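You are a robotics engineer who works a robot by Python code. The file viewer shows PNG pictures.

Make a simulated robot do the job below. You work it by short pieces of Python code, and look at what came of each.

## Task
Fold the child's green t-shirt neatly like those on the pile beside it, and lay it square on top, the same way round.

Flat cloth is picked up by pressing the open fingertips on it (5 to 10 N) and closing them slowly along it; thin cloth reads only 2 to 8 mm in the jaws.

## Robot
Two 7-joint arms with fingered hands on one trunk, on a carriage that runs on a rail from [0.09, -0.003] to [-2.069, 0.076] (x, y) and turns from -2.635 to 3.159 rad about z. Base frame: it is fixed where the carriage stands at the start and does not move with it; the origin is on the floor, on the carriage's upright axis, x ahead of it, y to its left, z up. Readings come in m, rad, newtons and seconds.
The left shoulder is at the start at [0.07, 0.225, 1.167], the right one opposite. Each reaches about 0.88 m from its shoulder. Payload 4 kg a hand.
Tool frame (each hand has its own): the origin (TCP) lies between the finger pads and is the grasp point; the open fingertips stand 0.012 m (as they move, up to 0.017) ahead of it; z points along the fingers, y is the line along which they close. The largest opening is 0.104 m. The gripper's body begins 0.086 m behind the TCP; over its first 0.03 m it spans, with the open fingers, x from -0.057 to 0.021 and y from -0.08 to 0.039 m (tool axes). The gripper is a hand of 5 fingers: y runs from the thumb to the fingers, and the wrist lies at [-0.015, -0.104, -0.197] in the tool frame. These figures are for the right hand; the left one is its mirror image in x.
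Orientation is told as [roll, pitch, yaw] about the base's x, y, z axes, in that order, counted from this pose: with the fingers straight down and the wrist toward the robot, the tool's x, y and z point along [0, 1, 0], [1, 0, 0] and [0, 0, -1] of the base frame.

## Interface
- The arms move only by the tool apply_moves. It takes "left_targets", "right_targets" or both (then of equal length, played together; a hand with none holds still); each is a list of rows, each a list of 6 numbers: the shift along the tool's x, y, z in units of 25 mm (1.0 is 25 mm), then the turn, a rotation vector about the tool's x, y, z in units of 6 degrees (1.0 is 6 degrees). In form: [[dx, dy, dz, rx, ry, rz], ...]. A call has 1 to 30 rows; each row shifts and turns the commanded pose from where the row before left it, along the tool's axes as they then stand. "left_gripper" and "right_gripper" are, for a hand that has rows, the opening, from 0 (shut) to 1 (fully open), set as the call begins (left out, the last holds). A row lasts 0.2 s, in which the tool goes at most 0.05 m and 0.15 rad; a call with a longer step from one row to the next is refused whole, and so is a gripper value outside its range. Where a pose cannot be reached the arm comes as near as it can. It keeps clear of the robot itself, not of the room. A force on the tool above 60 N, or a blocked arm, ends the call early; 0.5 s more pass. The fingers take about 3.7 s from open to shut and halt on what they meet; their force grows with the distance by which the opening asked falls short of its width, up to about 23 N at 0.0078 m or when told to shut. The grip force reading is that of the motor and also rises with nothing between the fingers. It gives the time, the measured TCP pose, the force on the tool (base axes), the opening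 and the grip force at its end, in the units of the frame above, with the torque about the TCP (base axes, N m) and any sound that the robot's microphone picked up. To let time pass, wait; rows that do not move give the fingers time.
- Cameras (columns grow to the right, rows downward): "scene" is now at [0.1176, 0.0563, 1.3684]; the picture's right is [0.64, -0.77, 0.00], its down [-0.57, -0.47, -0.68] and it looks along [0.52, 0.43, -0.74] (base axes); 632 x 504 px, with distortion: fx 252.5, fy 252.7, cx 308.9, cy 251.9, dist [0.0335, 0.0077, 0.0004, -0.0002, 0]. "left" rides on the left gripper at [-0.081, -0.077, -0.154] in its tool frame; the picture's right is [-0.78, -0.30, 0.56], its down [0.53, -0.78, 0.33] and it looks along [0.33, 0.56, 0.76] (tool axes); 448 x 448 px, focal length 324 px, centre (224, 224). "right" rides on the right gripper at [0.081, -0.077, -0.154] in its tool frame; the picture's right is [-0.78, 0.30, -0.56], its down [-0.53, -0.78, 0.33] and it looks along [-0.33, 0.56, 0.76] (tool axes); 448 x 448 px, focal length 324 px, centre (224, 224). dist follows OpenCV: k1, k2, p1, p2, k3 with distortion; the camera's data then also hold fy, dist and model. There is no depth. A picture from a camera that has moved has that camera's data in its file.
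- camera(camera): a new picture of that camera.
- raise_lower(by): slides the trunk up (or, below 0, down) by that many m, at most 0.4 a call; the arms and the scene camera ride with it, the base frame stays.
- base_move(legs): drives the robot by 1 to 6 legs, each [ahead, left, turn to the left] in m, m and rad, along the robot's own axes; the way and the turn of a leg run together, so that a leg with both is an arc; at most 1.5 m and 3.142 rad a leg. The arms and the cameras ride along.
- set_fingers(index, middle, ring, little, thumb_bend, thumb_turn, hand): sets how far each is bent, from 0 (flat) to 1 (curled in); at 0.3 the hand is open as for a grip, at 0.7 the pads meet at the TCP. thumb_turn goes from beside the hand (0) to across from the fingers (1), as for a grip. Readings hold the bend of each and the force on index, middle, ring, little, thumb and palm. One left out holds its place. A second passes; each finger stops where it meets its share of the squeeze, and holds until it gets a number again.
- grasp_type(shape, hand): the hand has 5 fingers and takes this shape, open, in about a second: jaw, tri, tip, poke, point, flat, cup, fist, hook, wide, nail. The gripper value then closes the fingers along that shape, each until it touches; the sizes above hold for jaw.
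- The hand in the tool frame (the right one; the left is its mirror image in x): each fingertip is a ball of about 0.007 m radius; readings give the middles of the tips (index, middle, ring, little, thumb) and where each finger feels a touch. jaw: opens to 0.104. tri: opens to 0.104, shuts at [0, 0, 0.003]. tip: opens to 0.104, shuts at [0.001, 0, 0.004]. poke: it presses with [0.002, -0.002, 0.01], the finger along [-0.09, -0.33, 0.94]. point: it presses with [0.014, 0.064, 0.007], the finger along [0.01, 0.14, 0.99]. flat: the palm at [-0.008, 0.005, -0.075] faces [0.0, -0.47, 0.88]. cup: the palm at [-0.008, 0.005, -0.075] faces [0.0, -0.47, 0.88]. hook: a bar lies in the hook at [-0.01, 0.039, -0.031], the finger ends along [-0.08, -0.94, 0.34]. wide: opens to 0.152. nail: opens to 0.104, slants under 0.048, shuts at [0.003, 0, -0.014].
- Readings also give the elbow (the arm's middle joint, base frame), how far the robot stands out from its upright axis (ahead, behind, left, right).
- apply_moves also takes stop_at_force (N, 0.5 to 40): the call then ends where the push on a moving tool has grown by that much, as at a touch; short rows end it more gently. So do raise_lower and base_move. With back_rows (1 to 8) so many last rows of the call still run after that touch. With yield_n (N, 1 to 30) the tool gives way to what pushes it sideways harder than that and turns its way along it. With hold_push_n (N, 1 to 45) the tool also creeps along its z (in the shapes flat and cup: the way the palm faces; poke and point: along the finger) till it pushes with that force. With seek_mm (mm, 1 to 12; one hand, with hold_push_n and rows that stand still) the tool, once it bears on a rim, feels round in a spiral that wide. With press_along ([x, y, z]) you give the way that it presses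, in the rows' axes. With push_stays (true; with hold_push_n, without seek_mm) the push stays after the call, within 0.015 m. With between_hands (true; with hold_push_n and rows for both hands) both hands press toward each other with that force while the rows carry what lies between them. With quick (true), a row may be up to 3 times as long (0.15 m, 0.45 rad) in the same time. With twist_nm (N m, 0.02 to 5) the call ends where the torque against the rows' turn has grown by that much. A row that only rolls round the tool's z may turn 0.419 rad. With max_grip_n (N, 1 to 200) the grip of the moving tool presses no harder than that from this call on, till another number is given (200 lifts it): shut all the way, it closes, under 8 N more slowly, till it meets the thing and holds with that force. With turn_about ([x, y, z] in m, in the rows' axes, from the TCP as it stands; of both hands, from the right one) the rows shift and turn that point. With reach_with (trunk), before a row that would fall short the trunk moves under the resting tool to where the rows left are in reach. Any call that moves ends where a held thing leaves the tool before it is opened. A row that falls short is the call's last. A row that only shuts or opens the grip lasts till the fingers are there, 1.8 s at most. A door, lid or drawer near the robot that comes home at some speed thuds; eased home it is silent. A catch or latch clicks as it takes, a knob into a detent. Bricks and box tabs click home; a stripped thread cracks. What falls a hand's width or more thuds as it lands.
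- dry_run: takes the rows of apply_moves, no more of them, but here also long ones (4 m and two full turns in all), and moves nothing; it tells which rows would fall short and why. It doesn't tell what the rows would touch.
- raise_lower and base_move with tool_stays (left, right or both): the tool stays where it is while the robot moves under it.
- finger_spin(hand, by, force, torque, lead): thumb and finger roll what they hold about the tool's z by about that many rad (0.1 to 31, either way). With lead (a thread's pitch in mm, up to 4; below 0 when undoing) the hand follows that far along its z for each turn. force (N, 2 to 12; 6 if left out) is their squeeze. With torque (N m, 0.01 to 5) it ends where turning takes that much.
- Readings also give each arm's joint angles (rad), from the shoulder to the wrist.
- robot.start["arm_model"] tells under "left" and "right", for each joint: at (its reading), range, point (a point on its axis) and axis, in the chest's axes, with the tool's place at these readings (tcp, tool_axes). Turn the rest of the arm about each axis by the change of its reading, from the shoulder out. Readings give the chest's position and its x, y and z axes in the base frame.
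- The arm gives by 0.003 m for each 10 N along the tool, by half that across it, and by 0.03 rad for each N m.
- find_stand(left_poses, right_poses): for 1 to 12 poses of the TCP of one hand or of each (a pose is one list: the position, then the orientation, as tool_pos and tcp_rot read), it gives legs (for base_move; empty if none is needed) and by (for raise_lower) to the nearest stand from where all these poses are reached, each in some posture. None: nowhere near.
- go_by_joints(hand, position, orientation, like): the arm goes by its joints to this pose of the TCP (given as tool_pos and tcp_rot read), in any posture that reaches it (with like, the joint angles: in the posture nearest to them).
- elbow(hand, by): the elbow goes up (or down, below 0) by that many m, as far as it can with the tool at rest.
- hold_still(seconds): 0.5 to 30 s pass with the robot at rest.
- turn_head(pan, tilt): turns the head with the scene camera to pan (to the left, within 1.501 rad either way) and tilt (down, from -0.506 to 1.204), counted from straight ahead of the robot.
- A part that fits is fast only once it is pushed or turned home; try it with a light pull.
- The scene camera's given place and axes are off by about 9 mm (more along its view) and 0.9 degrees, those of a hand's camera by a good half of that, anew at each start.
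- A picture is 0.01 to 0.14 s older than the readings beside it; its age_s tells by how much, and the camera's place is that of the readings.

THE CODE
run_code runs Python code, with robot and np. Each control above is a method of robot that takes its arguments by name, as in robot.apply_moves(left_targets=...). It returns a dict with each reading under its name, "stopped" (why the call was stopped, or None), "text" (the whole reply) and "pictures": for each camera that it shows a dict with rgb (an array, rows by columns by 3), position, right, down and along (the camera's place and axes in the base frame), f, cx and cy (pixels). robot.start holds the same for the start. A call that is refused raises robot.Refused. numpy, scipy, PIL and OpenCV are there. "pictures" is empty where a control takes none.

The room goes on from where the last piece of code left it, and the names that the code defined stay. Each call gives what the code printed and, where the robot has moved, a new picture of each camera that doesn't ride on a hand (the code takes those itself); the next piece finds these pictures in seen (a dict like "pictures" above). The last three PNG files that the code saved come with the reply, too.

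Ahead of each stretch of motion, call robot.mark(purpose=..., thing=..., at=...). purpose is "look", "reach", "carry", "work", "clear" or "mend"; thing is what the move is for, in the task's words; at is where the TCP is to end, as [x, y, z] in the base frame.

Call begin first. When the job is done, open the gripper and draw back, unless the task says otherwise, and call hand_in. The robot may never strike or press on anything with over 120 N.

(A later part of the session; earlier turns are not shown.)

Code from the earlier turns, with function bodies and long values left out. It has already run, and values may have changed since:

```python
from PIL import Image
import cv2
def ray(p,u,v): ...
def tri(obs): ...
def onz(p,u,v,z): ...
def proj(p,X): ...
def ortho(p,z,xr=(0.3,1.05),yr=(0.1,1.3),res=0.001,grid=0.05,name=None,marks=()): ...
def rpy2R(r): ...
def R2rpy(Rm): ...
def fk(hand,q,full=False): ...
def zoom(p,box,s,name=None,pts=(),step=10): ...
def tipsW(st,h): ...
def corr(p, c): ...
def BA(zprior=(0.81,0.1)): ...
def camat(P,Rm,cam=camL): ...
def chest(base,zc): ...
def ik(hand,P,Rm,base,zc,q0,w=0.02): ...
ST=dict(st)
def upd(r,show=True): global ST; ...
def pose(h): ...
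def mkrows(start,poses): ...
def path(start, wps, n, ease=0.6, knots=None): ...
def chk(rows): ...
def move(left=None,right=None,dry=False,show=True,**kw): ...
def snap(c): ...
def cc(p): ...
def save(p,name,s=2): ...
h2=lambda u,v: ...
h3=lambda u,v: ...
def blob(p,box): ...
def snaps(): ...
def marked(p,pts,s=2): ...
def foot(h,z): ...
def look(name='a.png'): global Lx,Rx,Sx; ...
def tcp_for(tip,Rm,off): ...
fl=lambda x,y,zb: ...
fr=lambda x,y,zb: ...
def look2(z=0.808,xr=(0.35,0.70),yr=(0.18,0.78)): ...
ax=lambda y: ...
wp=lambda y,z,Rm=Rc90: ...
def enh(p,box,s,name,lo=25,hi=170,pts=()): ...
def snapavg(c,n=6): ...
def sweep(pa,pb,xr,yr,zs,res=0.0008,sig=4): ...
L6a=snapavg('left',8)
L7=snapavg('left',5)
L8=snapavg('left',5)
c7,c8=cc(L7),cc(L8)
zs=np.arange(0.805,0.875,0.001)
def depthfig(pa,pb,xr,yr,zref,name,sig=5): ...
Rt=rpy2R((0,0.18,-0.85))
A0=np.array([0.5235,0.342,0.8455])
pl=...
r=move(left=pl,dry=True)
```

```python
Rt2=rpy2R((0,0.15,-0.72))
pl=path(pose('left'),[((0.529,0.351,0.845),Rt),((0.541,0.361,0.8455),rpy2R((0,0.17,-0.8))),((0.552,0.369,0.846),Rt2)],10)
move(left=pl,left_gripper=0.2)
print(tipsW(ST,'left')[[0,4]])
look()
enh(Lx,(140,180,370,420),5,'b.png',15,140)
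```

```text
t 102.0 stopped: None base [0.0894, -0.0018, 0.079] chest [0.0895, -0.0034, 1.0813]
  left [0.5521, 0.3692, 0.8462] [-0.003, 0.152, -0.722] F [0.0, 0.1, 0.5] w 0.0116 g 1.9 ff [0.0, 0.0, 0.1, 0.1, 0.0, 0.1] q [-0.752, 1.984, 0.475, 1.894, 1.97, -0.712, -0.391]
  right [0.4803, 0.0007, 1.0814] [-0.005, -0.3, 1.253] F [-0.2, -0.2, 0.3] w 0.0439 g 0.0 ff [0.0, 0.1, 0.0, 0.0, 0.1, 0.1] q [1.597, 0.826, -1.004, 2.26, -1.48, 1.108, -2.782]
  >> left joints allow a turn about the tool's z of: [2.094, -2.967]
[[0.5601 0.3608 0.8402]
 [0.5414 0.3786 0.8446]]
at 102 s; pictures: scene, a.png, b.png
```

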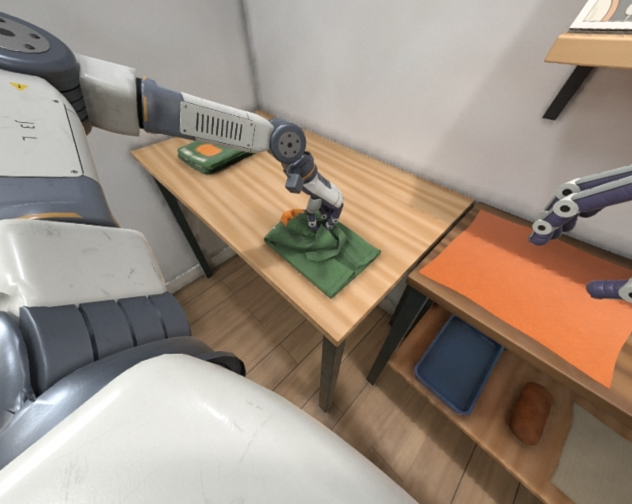

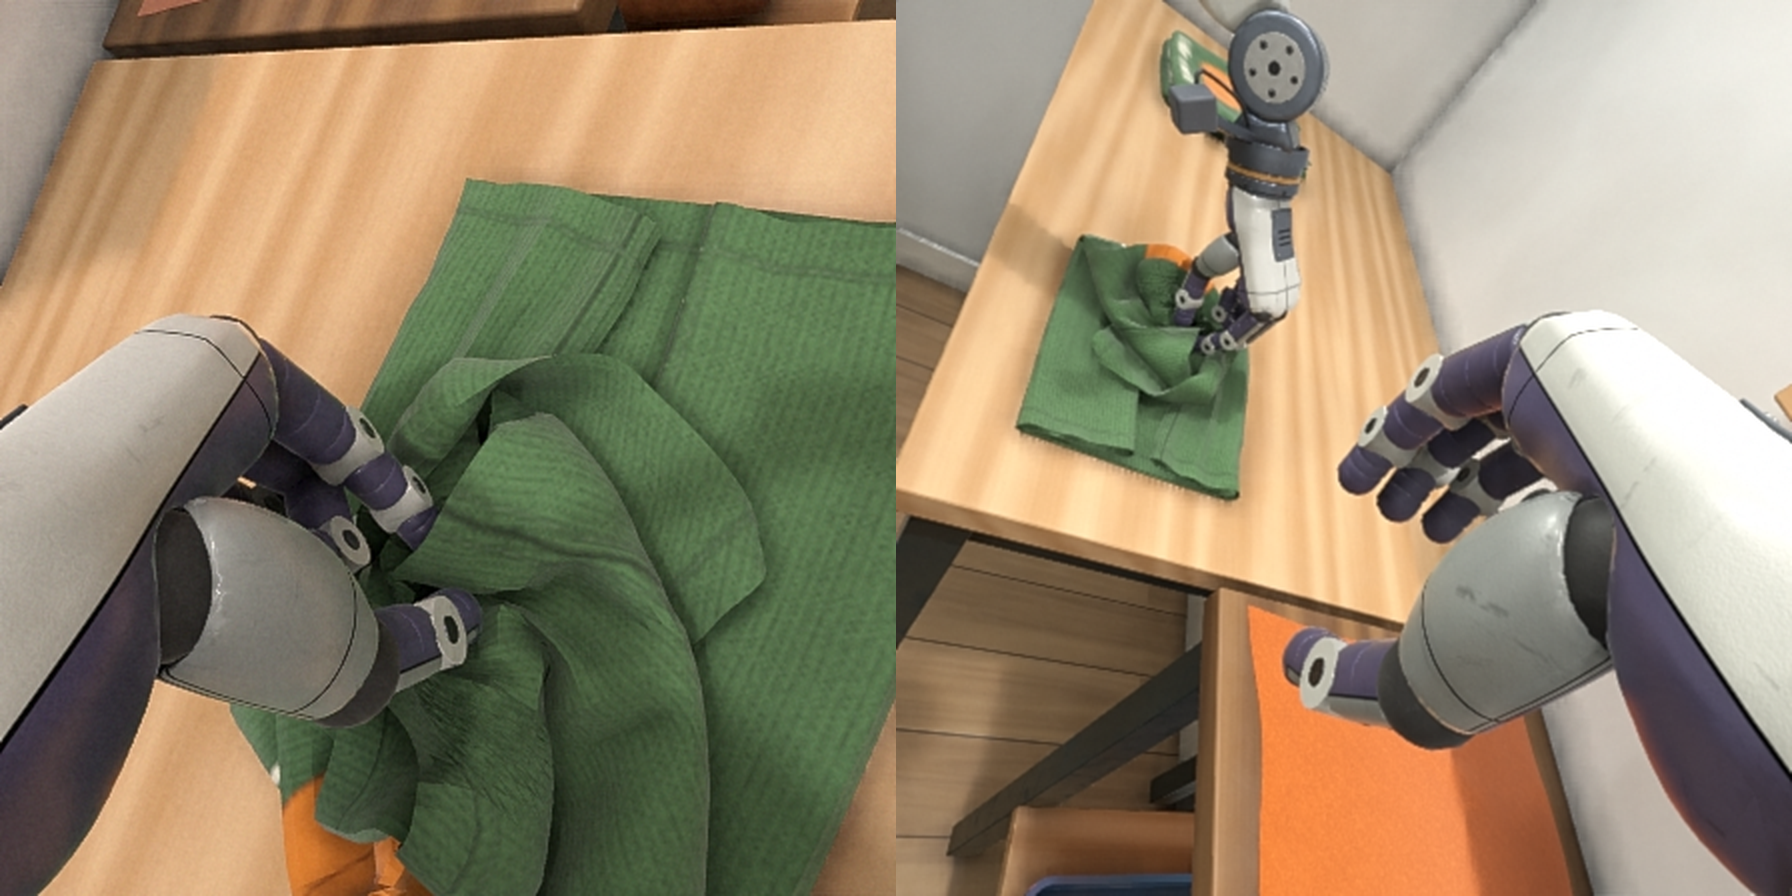

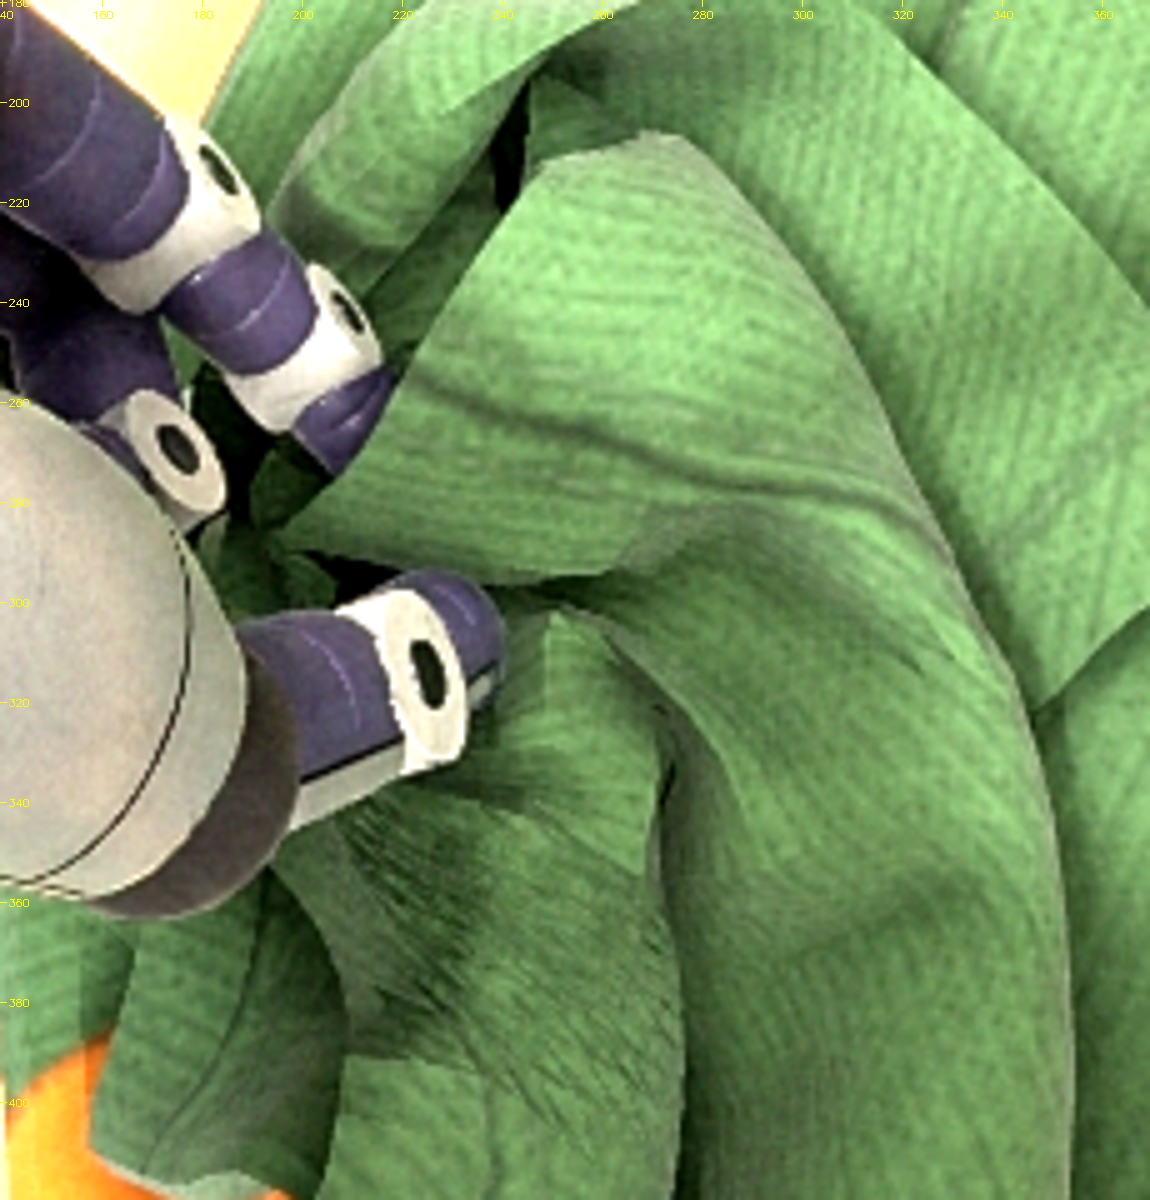

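```python
upd(robot.apply_moves(left_targets=[[0]*6]*3,left_gripper=0))
pl=path(pose('left'),[((0.542,0.382,0.888),Rt2),((0.495,0.47,0.925),rpy2R((0,0.18,-0.8)))],12)
pl2=path(pl[-1],[((0.445,0.59,0.892),rpy2R((0,0.25,-0.9))),((0.412,0.675,0.838),rpy2R((0,0.3,-1.0)))],14)
r=move(left=pl+pl2,dry=True)
robot.mark(purpose='mend',thing='green t-shirt: open the bad fold by the near shoulder',at=[0.412,0.675,0.838])
move(left=pl)
look2(0.81)
zoom(Sx,(200,140,400,310),5,'b.png',step=20)
```

```text
t 103.7 stopped: None base [0.0894, -0.0018, 0.079] chest [0.0895, -0.0033, 1.0813]
  left [0.552, 0.3691, 0.8461] [-0.003, 0.152, -0.724] F [0.3, 0.0, 0.3] w 0.0047 g 23.7 ff [0.0, 0.1, 0.1, 0.0, 0.0, 0.1] q [-0.754, 1.984, 0.475, 1.894, 1.97, -0.712, -0.391]
  right [0.4803, 0.0007, 1.0814] [-0.005, -0.3, 1.253] F [-0.2, -0.3, 0.4] w 0.0439 g 0.1 ff [0.1, 0.1, 0.0, 0.0, 0.0, 0.0] q [1.597, 0.826, -1.004, 2.26, -1.48, 1.108, -2.782]
  >> left joints allow a turn about the tool's z of: [2.094, -2.967]
[(np.float64(0.0225), np.float64(0.023))]
every row is in reach
left fingertips at the last pose, as now bent (base frame): [[0.411, 0.67, 0.833], [0.425, 0.667, 0.894], [0.438, 0.677, 0.901], [0.449, 0.683, 0.907], [0.405, 0.681, 0.838]]
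t 106.5 stopped: None base [0.0894, -0.0018, 0.079] chest [0.0895, -0.0031, 1.0813]
  left [0.4941, 0.4705, 0.9245] [0.003, 0.18, -0.792] F [0.4, 0.2, 0.1] w 0.0035 g 22.9 ff [0.0, 0.0, 0.1, 0.0, 0.0, 0.0] q [-0.314, 1.613, 0.449, 1.808, 1.909, -1.307, -0.632]
  right [0.4803, 0.0009, 1.0814] [-0.005, -0.3, 1.253] F [-0.2, -0.1, 0.2] w 0.0439 g 0.1 ff [0.0, 0.0, 0.0, 0.1, 0.0, 0.0] q [1.597, 0.826, -1.004, 2.26, -1.48, 1.108, -2.782]
  >> left joints allow a turn about the tool's z of: [2.443, -3.491]
at 107 s; pictures: scene, a.png, c.png, b.png
```

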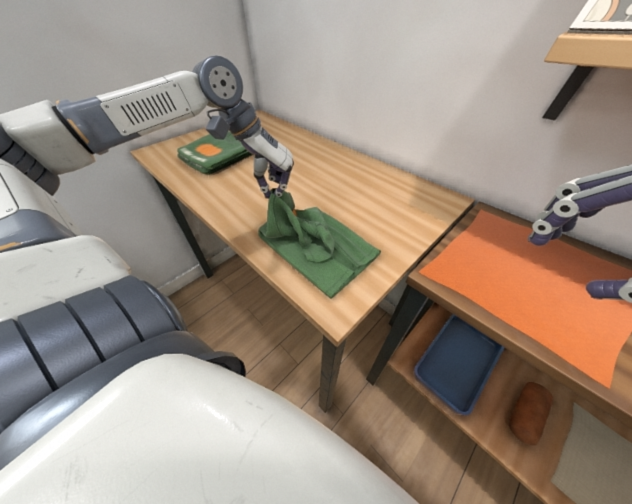

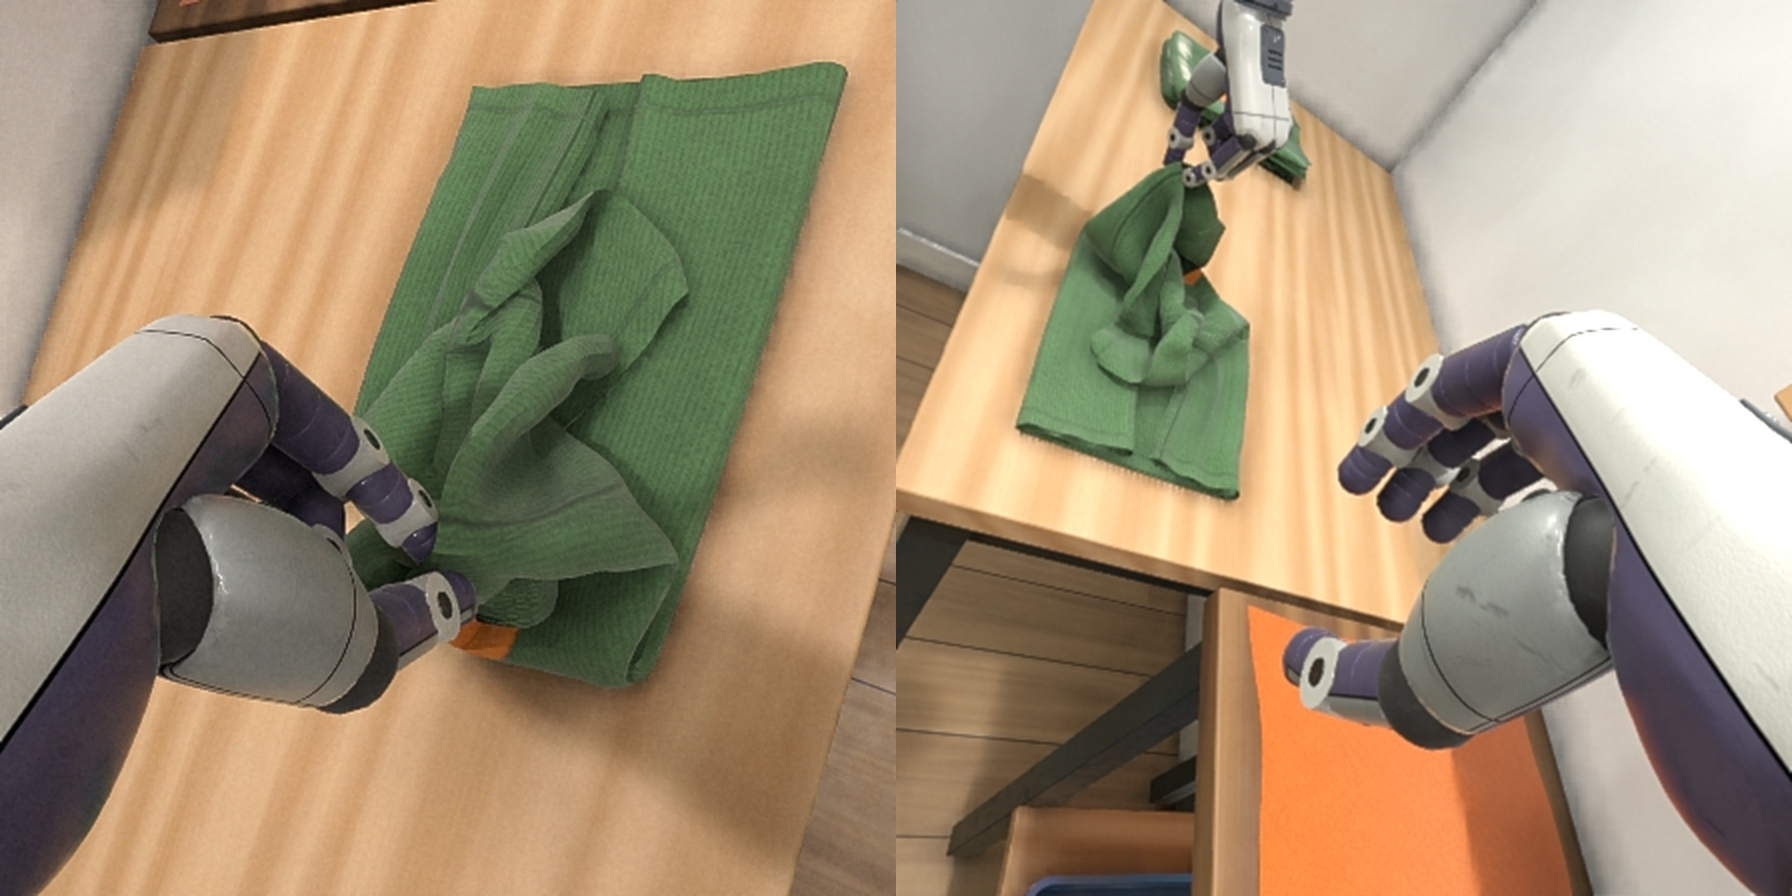

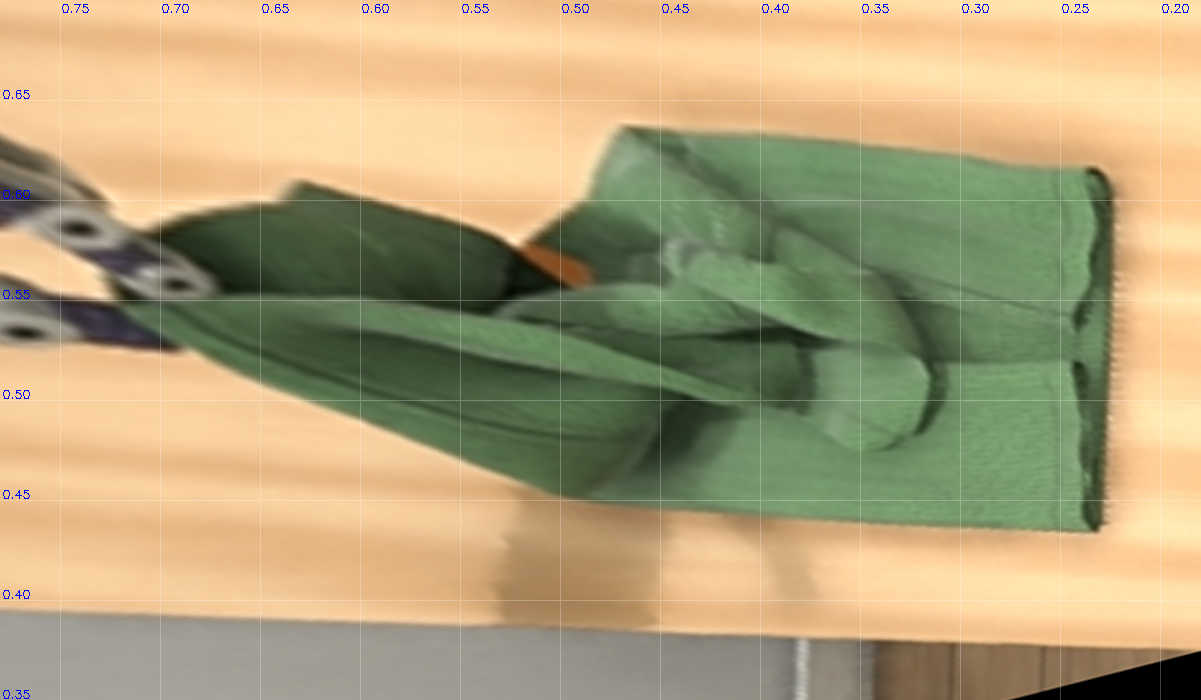

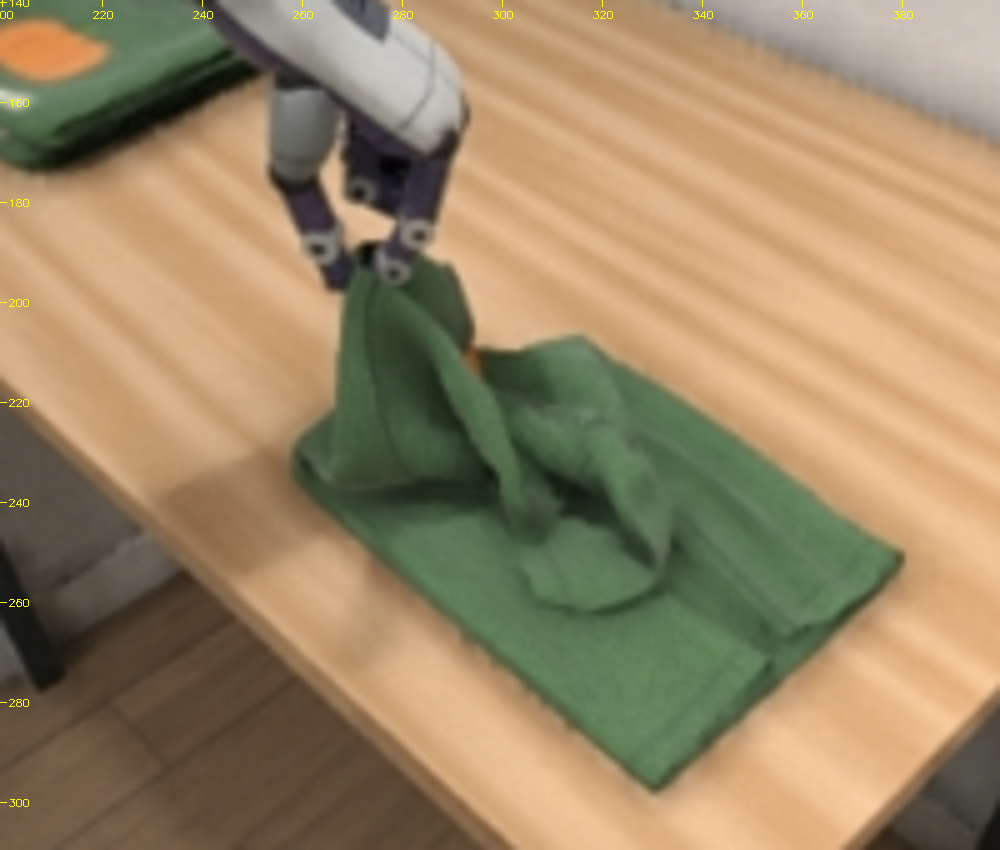

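```python
pl2=path(pose('left'),[((0.445,0.59,0.892),rpy2R((0,0.25,-0.9))),((0.412,0.675,0.840),rpy2R((0,0.3,-1.0)))],14)
move(left=pl2)
look2(0.81)
zoom(Sx,(170,140,400,310),5,'b.png',step=20)
```

```text
t 110.3 stopped: None base [0.0894, -0.0018, 0.079] chest [0.0896, -0.0032, 1.0808]
  left [0.4132, 0.6755, 0.84] [0.0, 0.304, -1.003] F [0.3, 0.0, 0.1] w 0.0035 g 23.0 ff [0.1, 0.0, 0.0, 0.0, 0.0, 0.0] q [-0.312, 1.438, 0.429, 1.26, 1.754, -1.592, -1.428]
  right [0.4803, 0.0008, 1.0814] [-0.005, -0.3, 1.253] F [-0.2, -0.2, 0.1] w 0.0439 g 0.1 ff [0.0, 0.0, 0.1, 0.0, 0.0, 0.0] q [1.599, 0.826, -1.002, 2.258, -1.48, 1.108, -2.782]
  >> left joints allow a turn about the tool's z of: [1.745, -2.793]
at 111 s; pictures: scene, a.png, c.png, b.png
```

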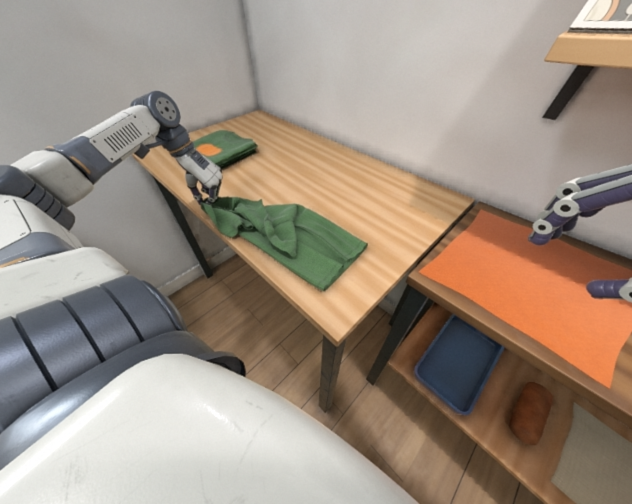

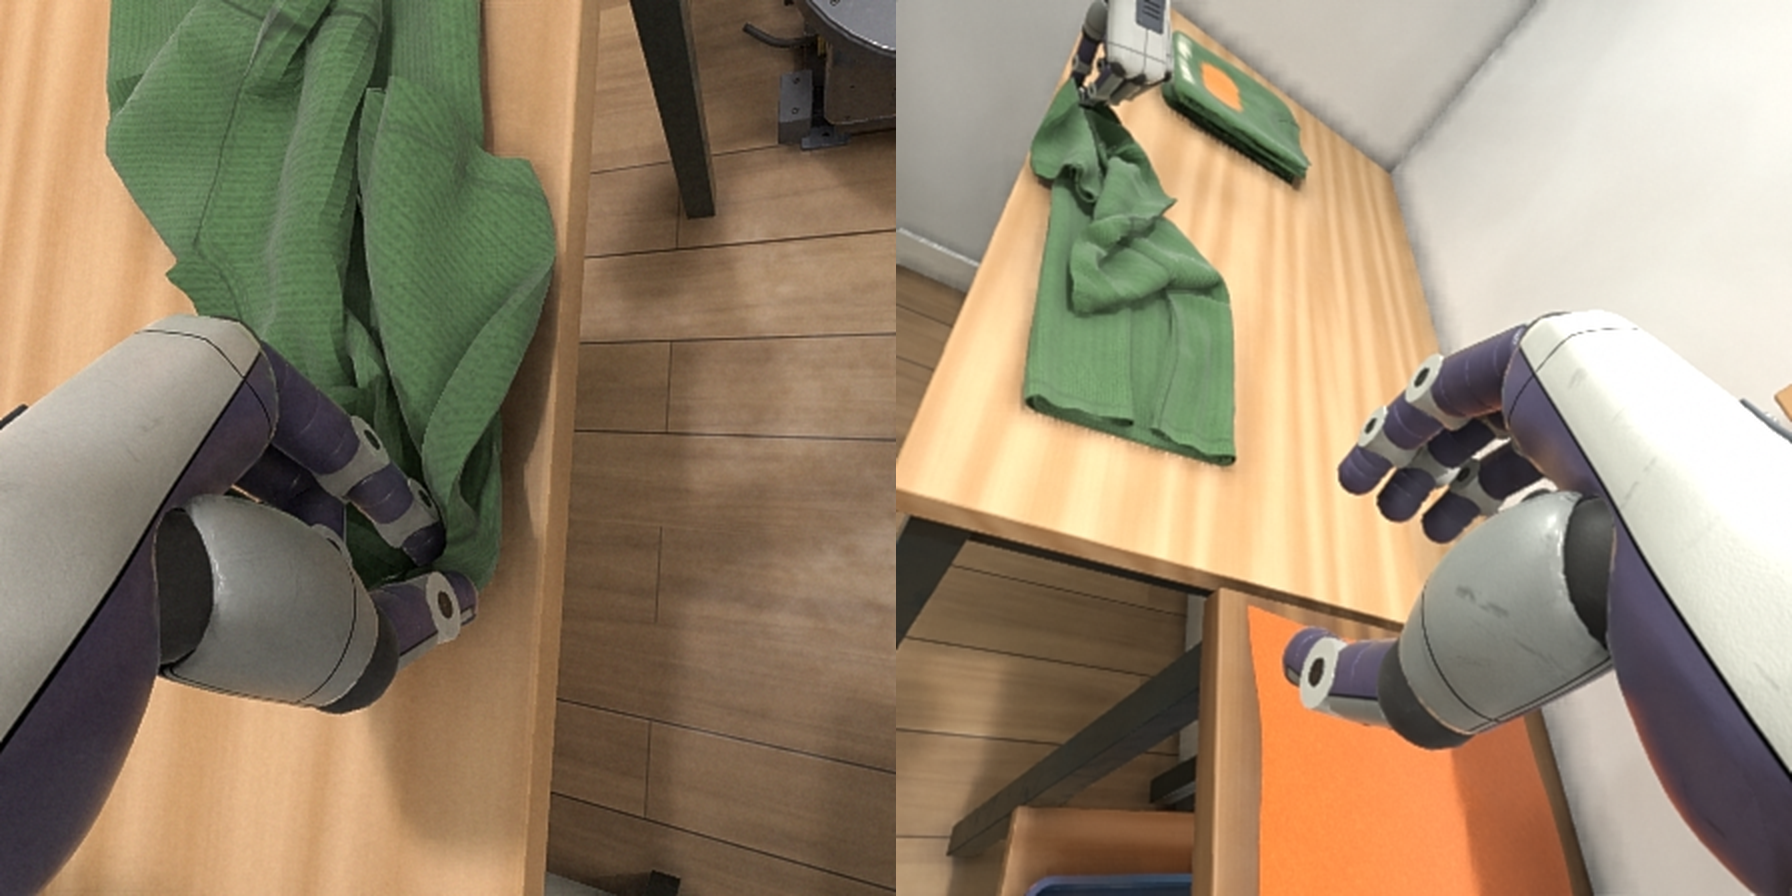

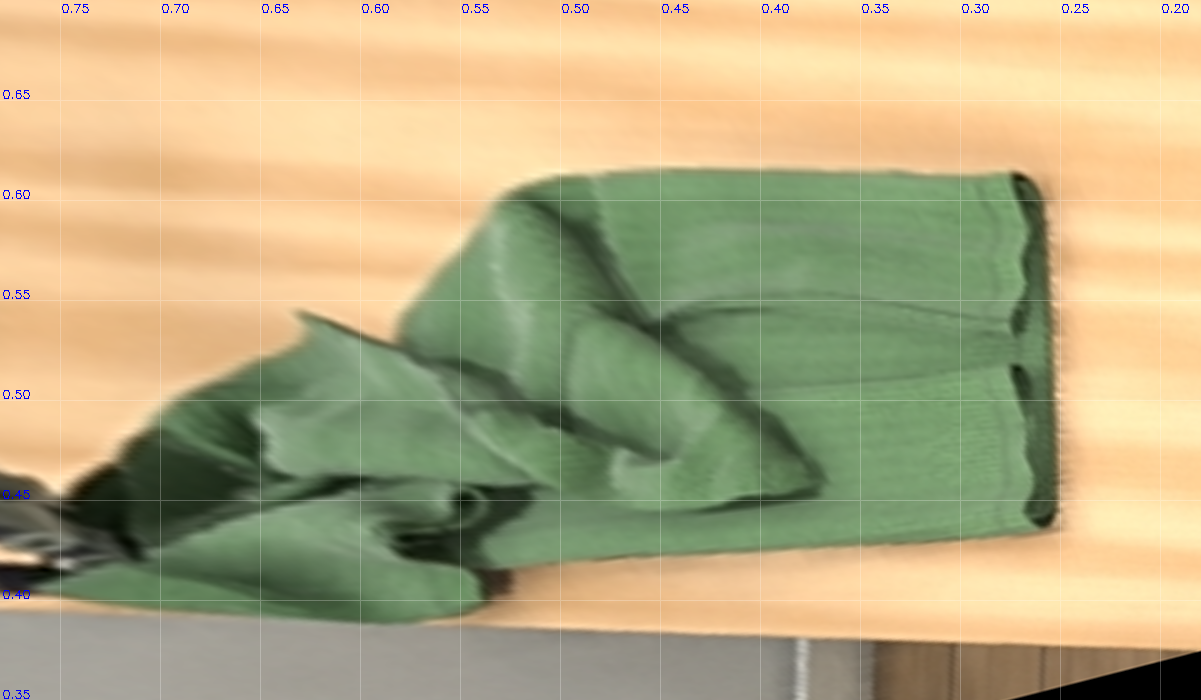

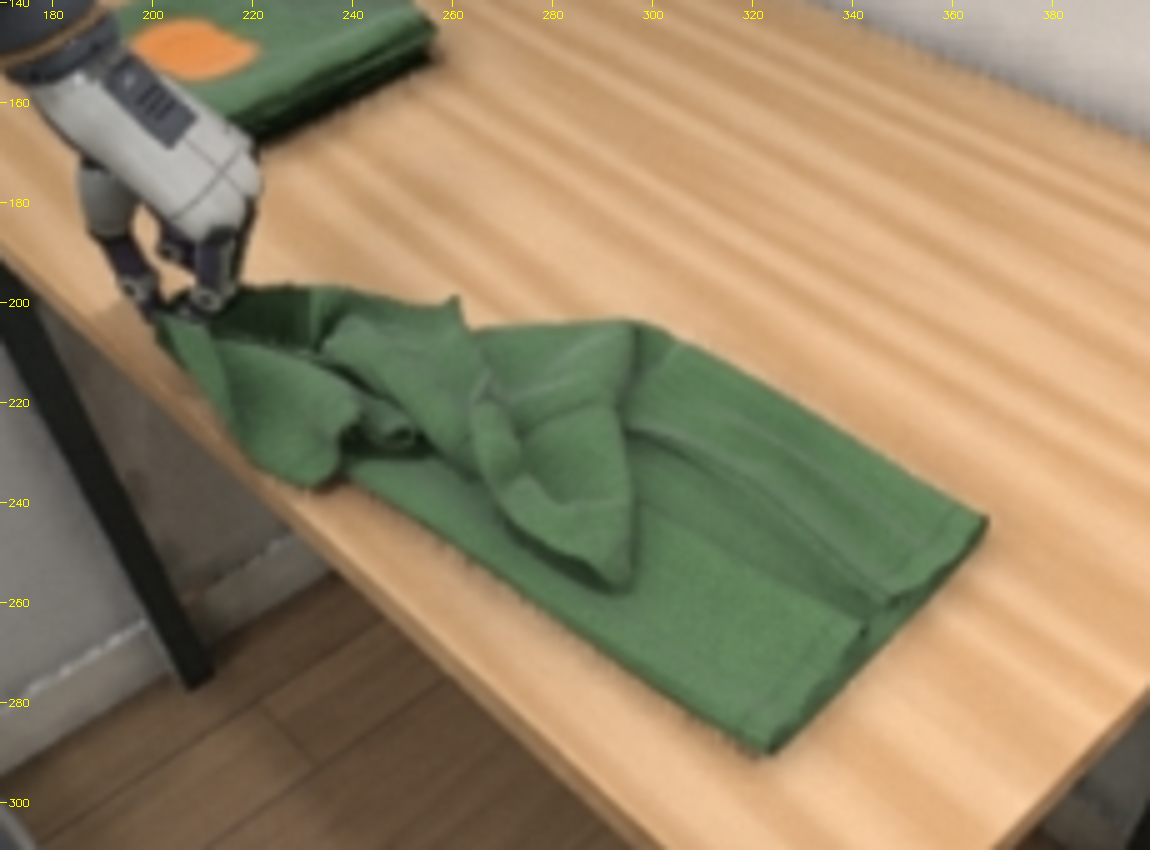

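```python
Rh=rpy2R((0,0,0.15))
H0=np.array([0.527,0.292,0.822])
pr=path(pose('right'),[((0.505,0.16,0.98),rpy2R((0,-0.12,0.7))),((0.525,0.285,0.86),rpy2R((0,0,0.2))),(H0,Rh)],17)
r=move(right=pr+[(H0+[0.004,-0.045*i,-0.008],Rh) for i in (1,2)],dry=True)
if 'every row is in reach' in r['text']:
    robot.mark(purpose='mend',thing='green t-shirt: slide it by the hem into reach of both hands',at=[0.532,0.205,0.815])
    move(right=pr,right_gripper=0.85)
    rows=[[0,0,0.15,0,0,0],[0,0,0.1,0,0,0]]+[[0]*6]*4
    upd(robot.apply_moves(right_targets=rows,hold_push_n=4))
    look()
```

```text
[(np.float64(0.0459), np.float64(0.095))]
right hand would fall short: row 17 (row 17: the arm would meet the robot's body; short by 0.006 m and 0.0 rad; another posture of the arm reaches the last pose; with reach_with the robot looks for a place from which the rows are in reach)
right fingertips at the last pose, as now bent (base frame): [[0.558, 0.212, 0.81], [0.561, 0.195, 0.81], [0.563, 0.178, 0.813], [0.567, 0.165, 0.826], [0.501, 0.197, 0.811]]
at 114 s; pictures: scene
```

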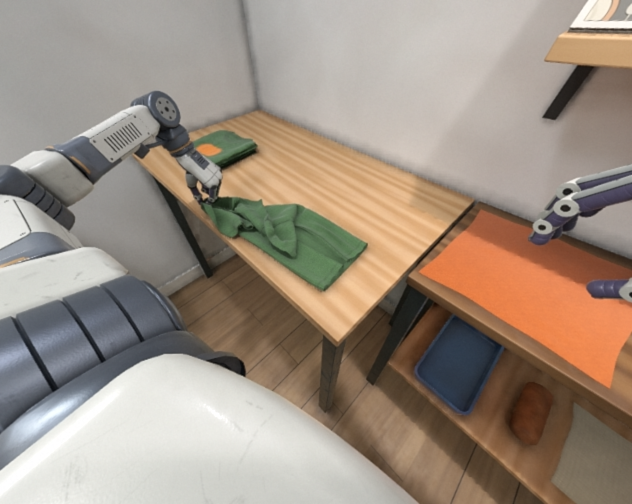

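```python
Rh=rpy2R((0,0,0.42))
H0=np.array([0.529,0.298,0.824])
pr=path(pose('right'),[((0.505,0.16,0.98),rpy2R((0,-0.12,0.85))),((0.526,0.29,0.86),rpy2R((0,0,0.47))),(H0,Rh)],17)
r=move(right=pr+[(H0+[0,0,-0.01],Rh)]+[(H0+[0.004,-0.045*i,-0.01],Rh) for i in (1,2)],dry=True)
if 'every row is in reach' in r['text']:
    robot.mark(purpose='mend',thing='green t-shirt: slide it by the hem into reach of both hands',at=[0.532,0.21,0.815])
    move(right=pr,right_gripper=0.8)
    rows=[[0,0,0.15,0,0,0],[0,0,0.1,0,0,0]]+[[0]*6]*4
    upd(robot.apply_moves(right_targets=rows,hold_push_n=4))
    look()
```

```text
[(np.float64(0.0452), np.float64(0.073))]
every row is in reach
right fingertips at the last pose, as now bent (base frame): [[0.556, 0.225, 0.81], [0.563, 0.21, 0.81], [0.57, 0.194, 0.813], [0.578, 0.182, 0.826], [0.505, 0.196, 0.811]]
t 117.8 stopped: None base [0.0894, -0.0018, 0.079] chest [0.0896, -0.0031, 1.0802]
  left [0.4134, 0.6753, 0.84] [0.0, 0.304, -1.003] F [0.2, -0.1, 0.0] w 0.0035 g 23.0 ff [0.0, 0.1, 0.0, 0.0, 0.0, 0.0] q [-0.312, 1.438, 0.431, 1.262, 1.754, -1.593, -1.426]
  right [0.5288, 0.2982, 0.8235] [0.0, 0.005, 0.421] F [0.1, 0.0, 0.3] w 0.0824 g 0.0 ff [0.1, 0.0, 0.0, 0.1, 0.0, 0.0] q [1.464, -0.314, -1.653, 1.365, -2.295, 1.379, -1.716]
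  >> right joints allow a turn about the tool's z of: [0.175, -0.873]
t 119.5 stopped: None base [0.0894, -0.0018, 0.079] chest [0.0893, -0.0035, 1.0802]
  left [0.4131, 0.675, 0.8405] [0.002, 0.304, -1.003] F [0.1, -0.3, 0.1] w 0.0035 g 23.1 ff [0.1, 0.0, 0.1, 0.0, 0.1, 0.0] q [-0.312, 1.438, 0.431, 1.262, 1.754, -1.593, -1.426]
  right [0.5288, 0.298, 0.8148] [0.0, -0.002, 0.421] F [0.0, -0.1, 3.9] w 0.0825 g 0.1 ff [0.0, 0.0, 0.0, 0.0, 0.0, 0.0] q [1.452, -0.316, -1.672, 1.361, -2.311, 1.365, -1.703]
  >> right joints allow a turn about the tool's z of: [0.175, -0.873]
at 120 s; pictures: scene, a.png
```

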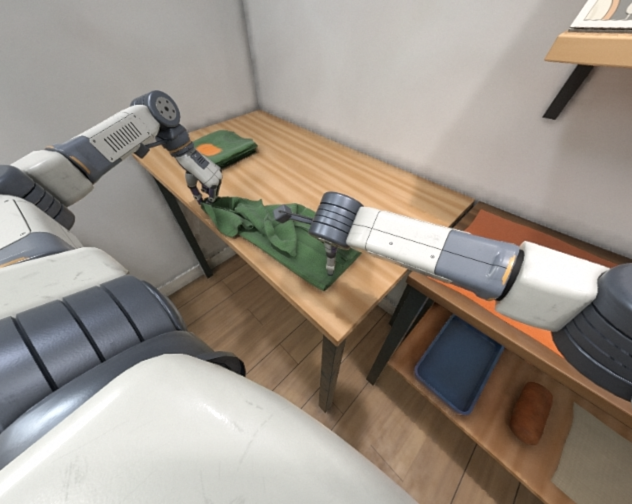

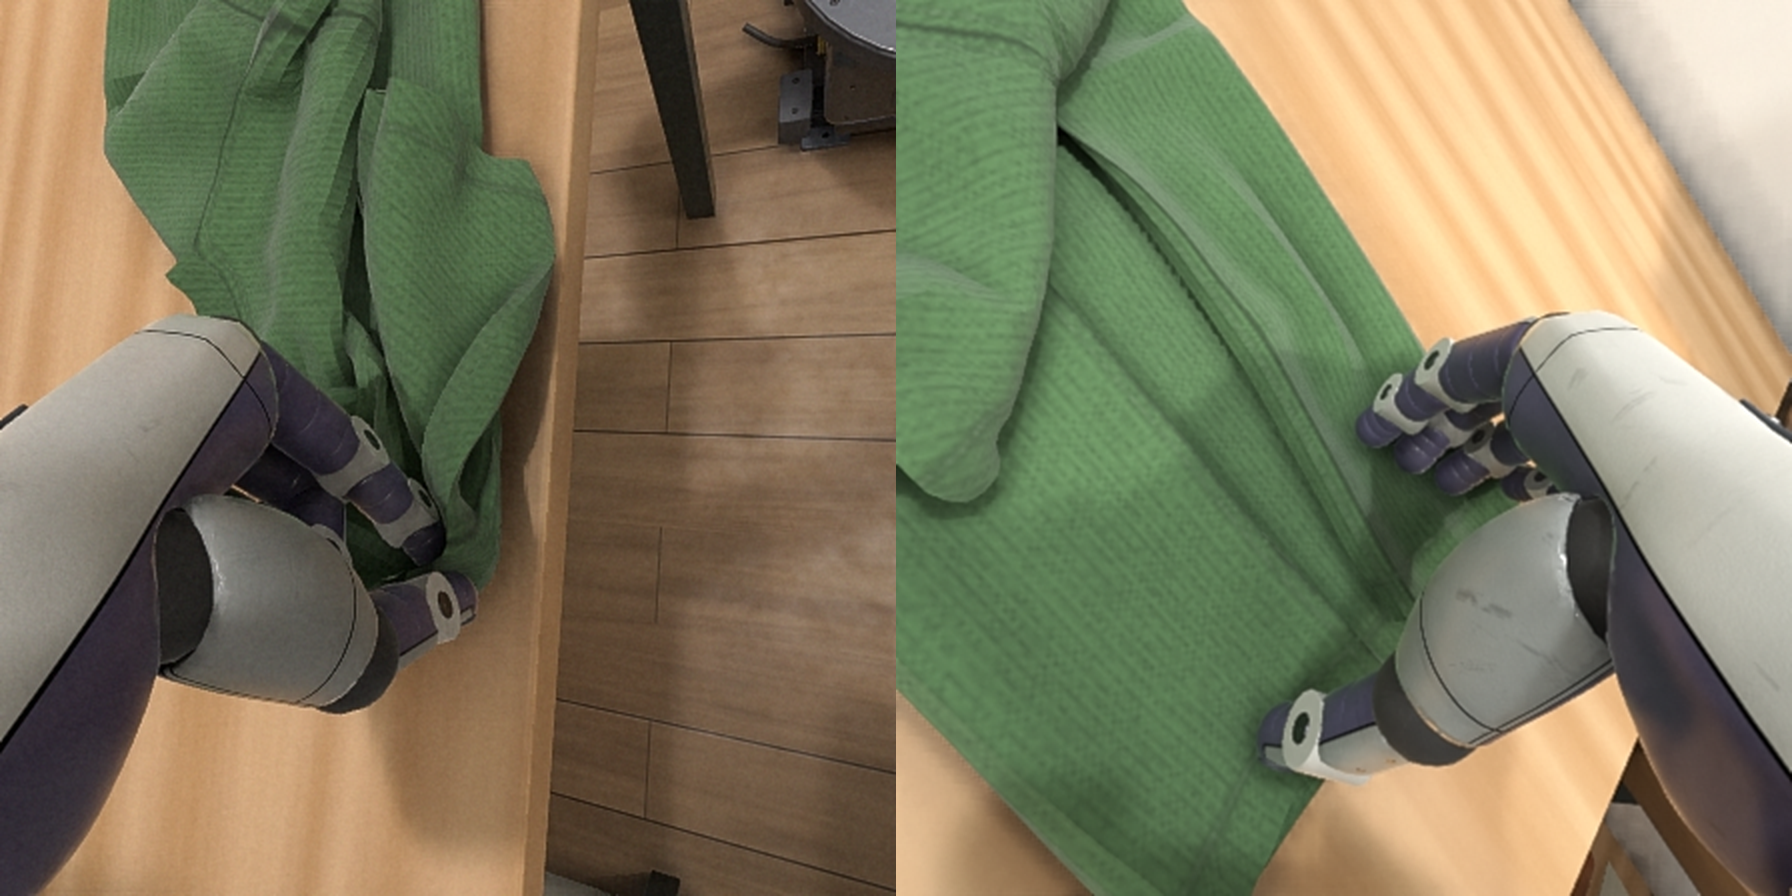

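```python
Pl,Rl=pose('left');Pr,Rr=pose('right')
pl=path((Pl,Rl),[((0.425,0.604,0.842),rpy2R((0,0.15,-0.55)))],12)
pr=path((Pr,Rr),[(Pr+[0.012,-0.09,0],rpy2R((0,0,0.34)))],12)
move(left=pl,right=pr)
look()
ortho(cc(Sx),0.808,xr=(0.35,0.75),yr=(0.1,0.75),res=0.0006,name='o.png')
```

```text
t 122.4 stopped: None base [0.0894, -0.0018, 0.079] chest [0.0891, -0.0032, 1.0797]
  left [0.425, 0.6044, 0.8424] [-0.004, 0.145, -0.553] F [0.2, -0.3, -0.1] w 0.0035 g 22.5 ff [0.0, 0.1, 0.1, 0.1, 0.1, 0.1] q [-0.396, 1.164, 0.749, 1.604, 1.571, -1.55, -0.822]
  right [0.5402, 0.2094, 0.8152] [0.002, 0.0, 0.339] F [0.1, 2.2, 5.3] w 0.0727 g 0.9 ff [0.0, 0.0, 0.1, 0.0, 0.0, 0.0] q [1.424, -0.068, -1.639, 1.667, -2.368, 1.48, -1.618]
  >> left joints allow a turn about the tool's z of: [2.269, -2.269]
  >> right joints allow a turn about the tool's z of: [0.873, -1.047]
at 123 s; pictures: scene, a.png, o.png
```

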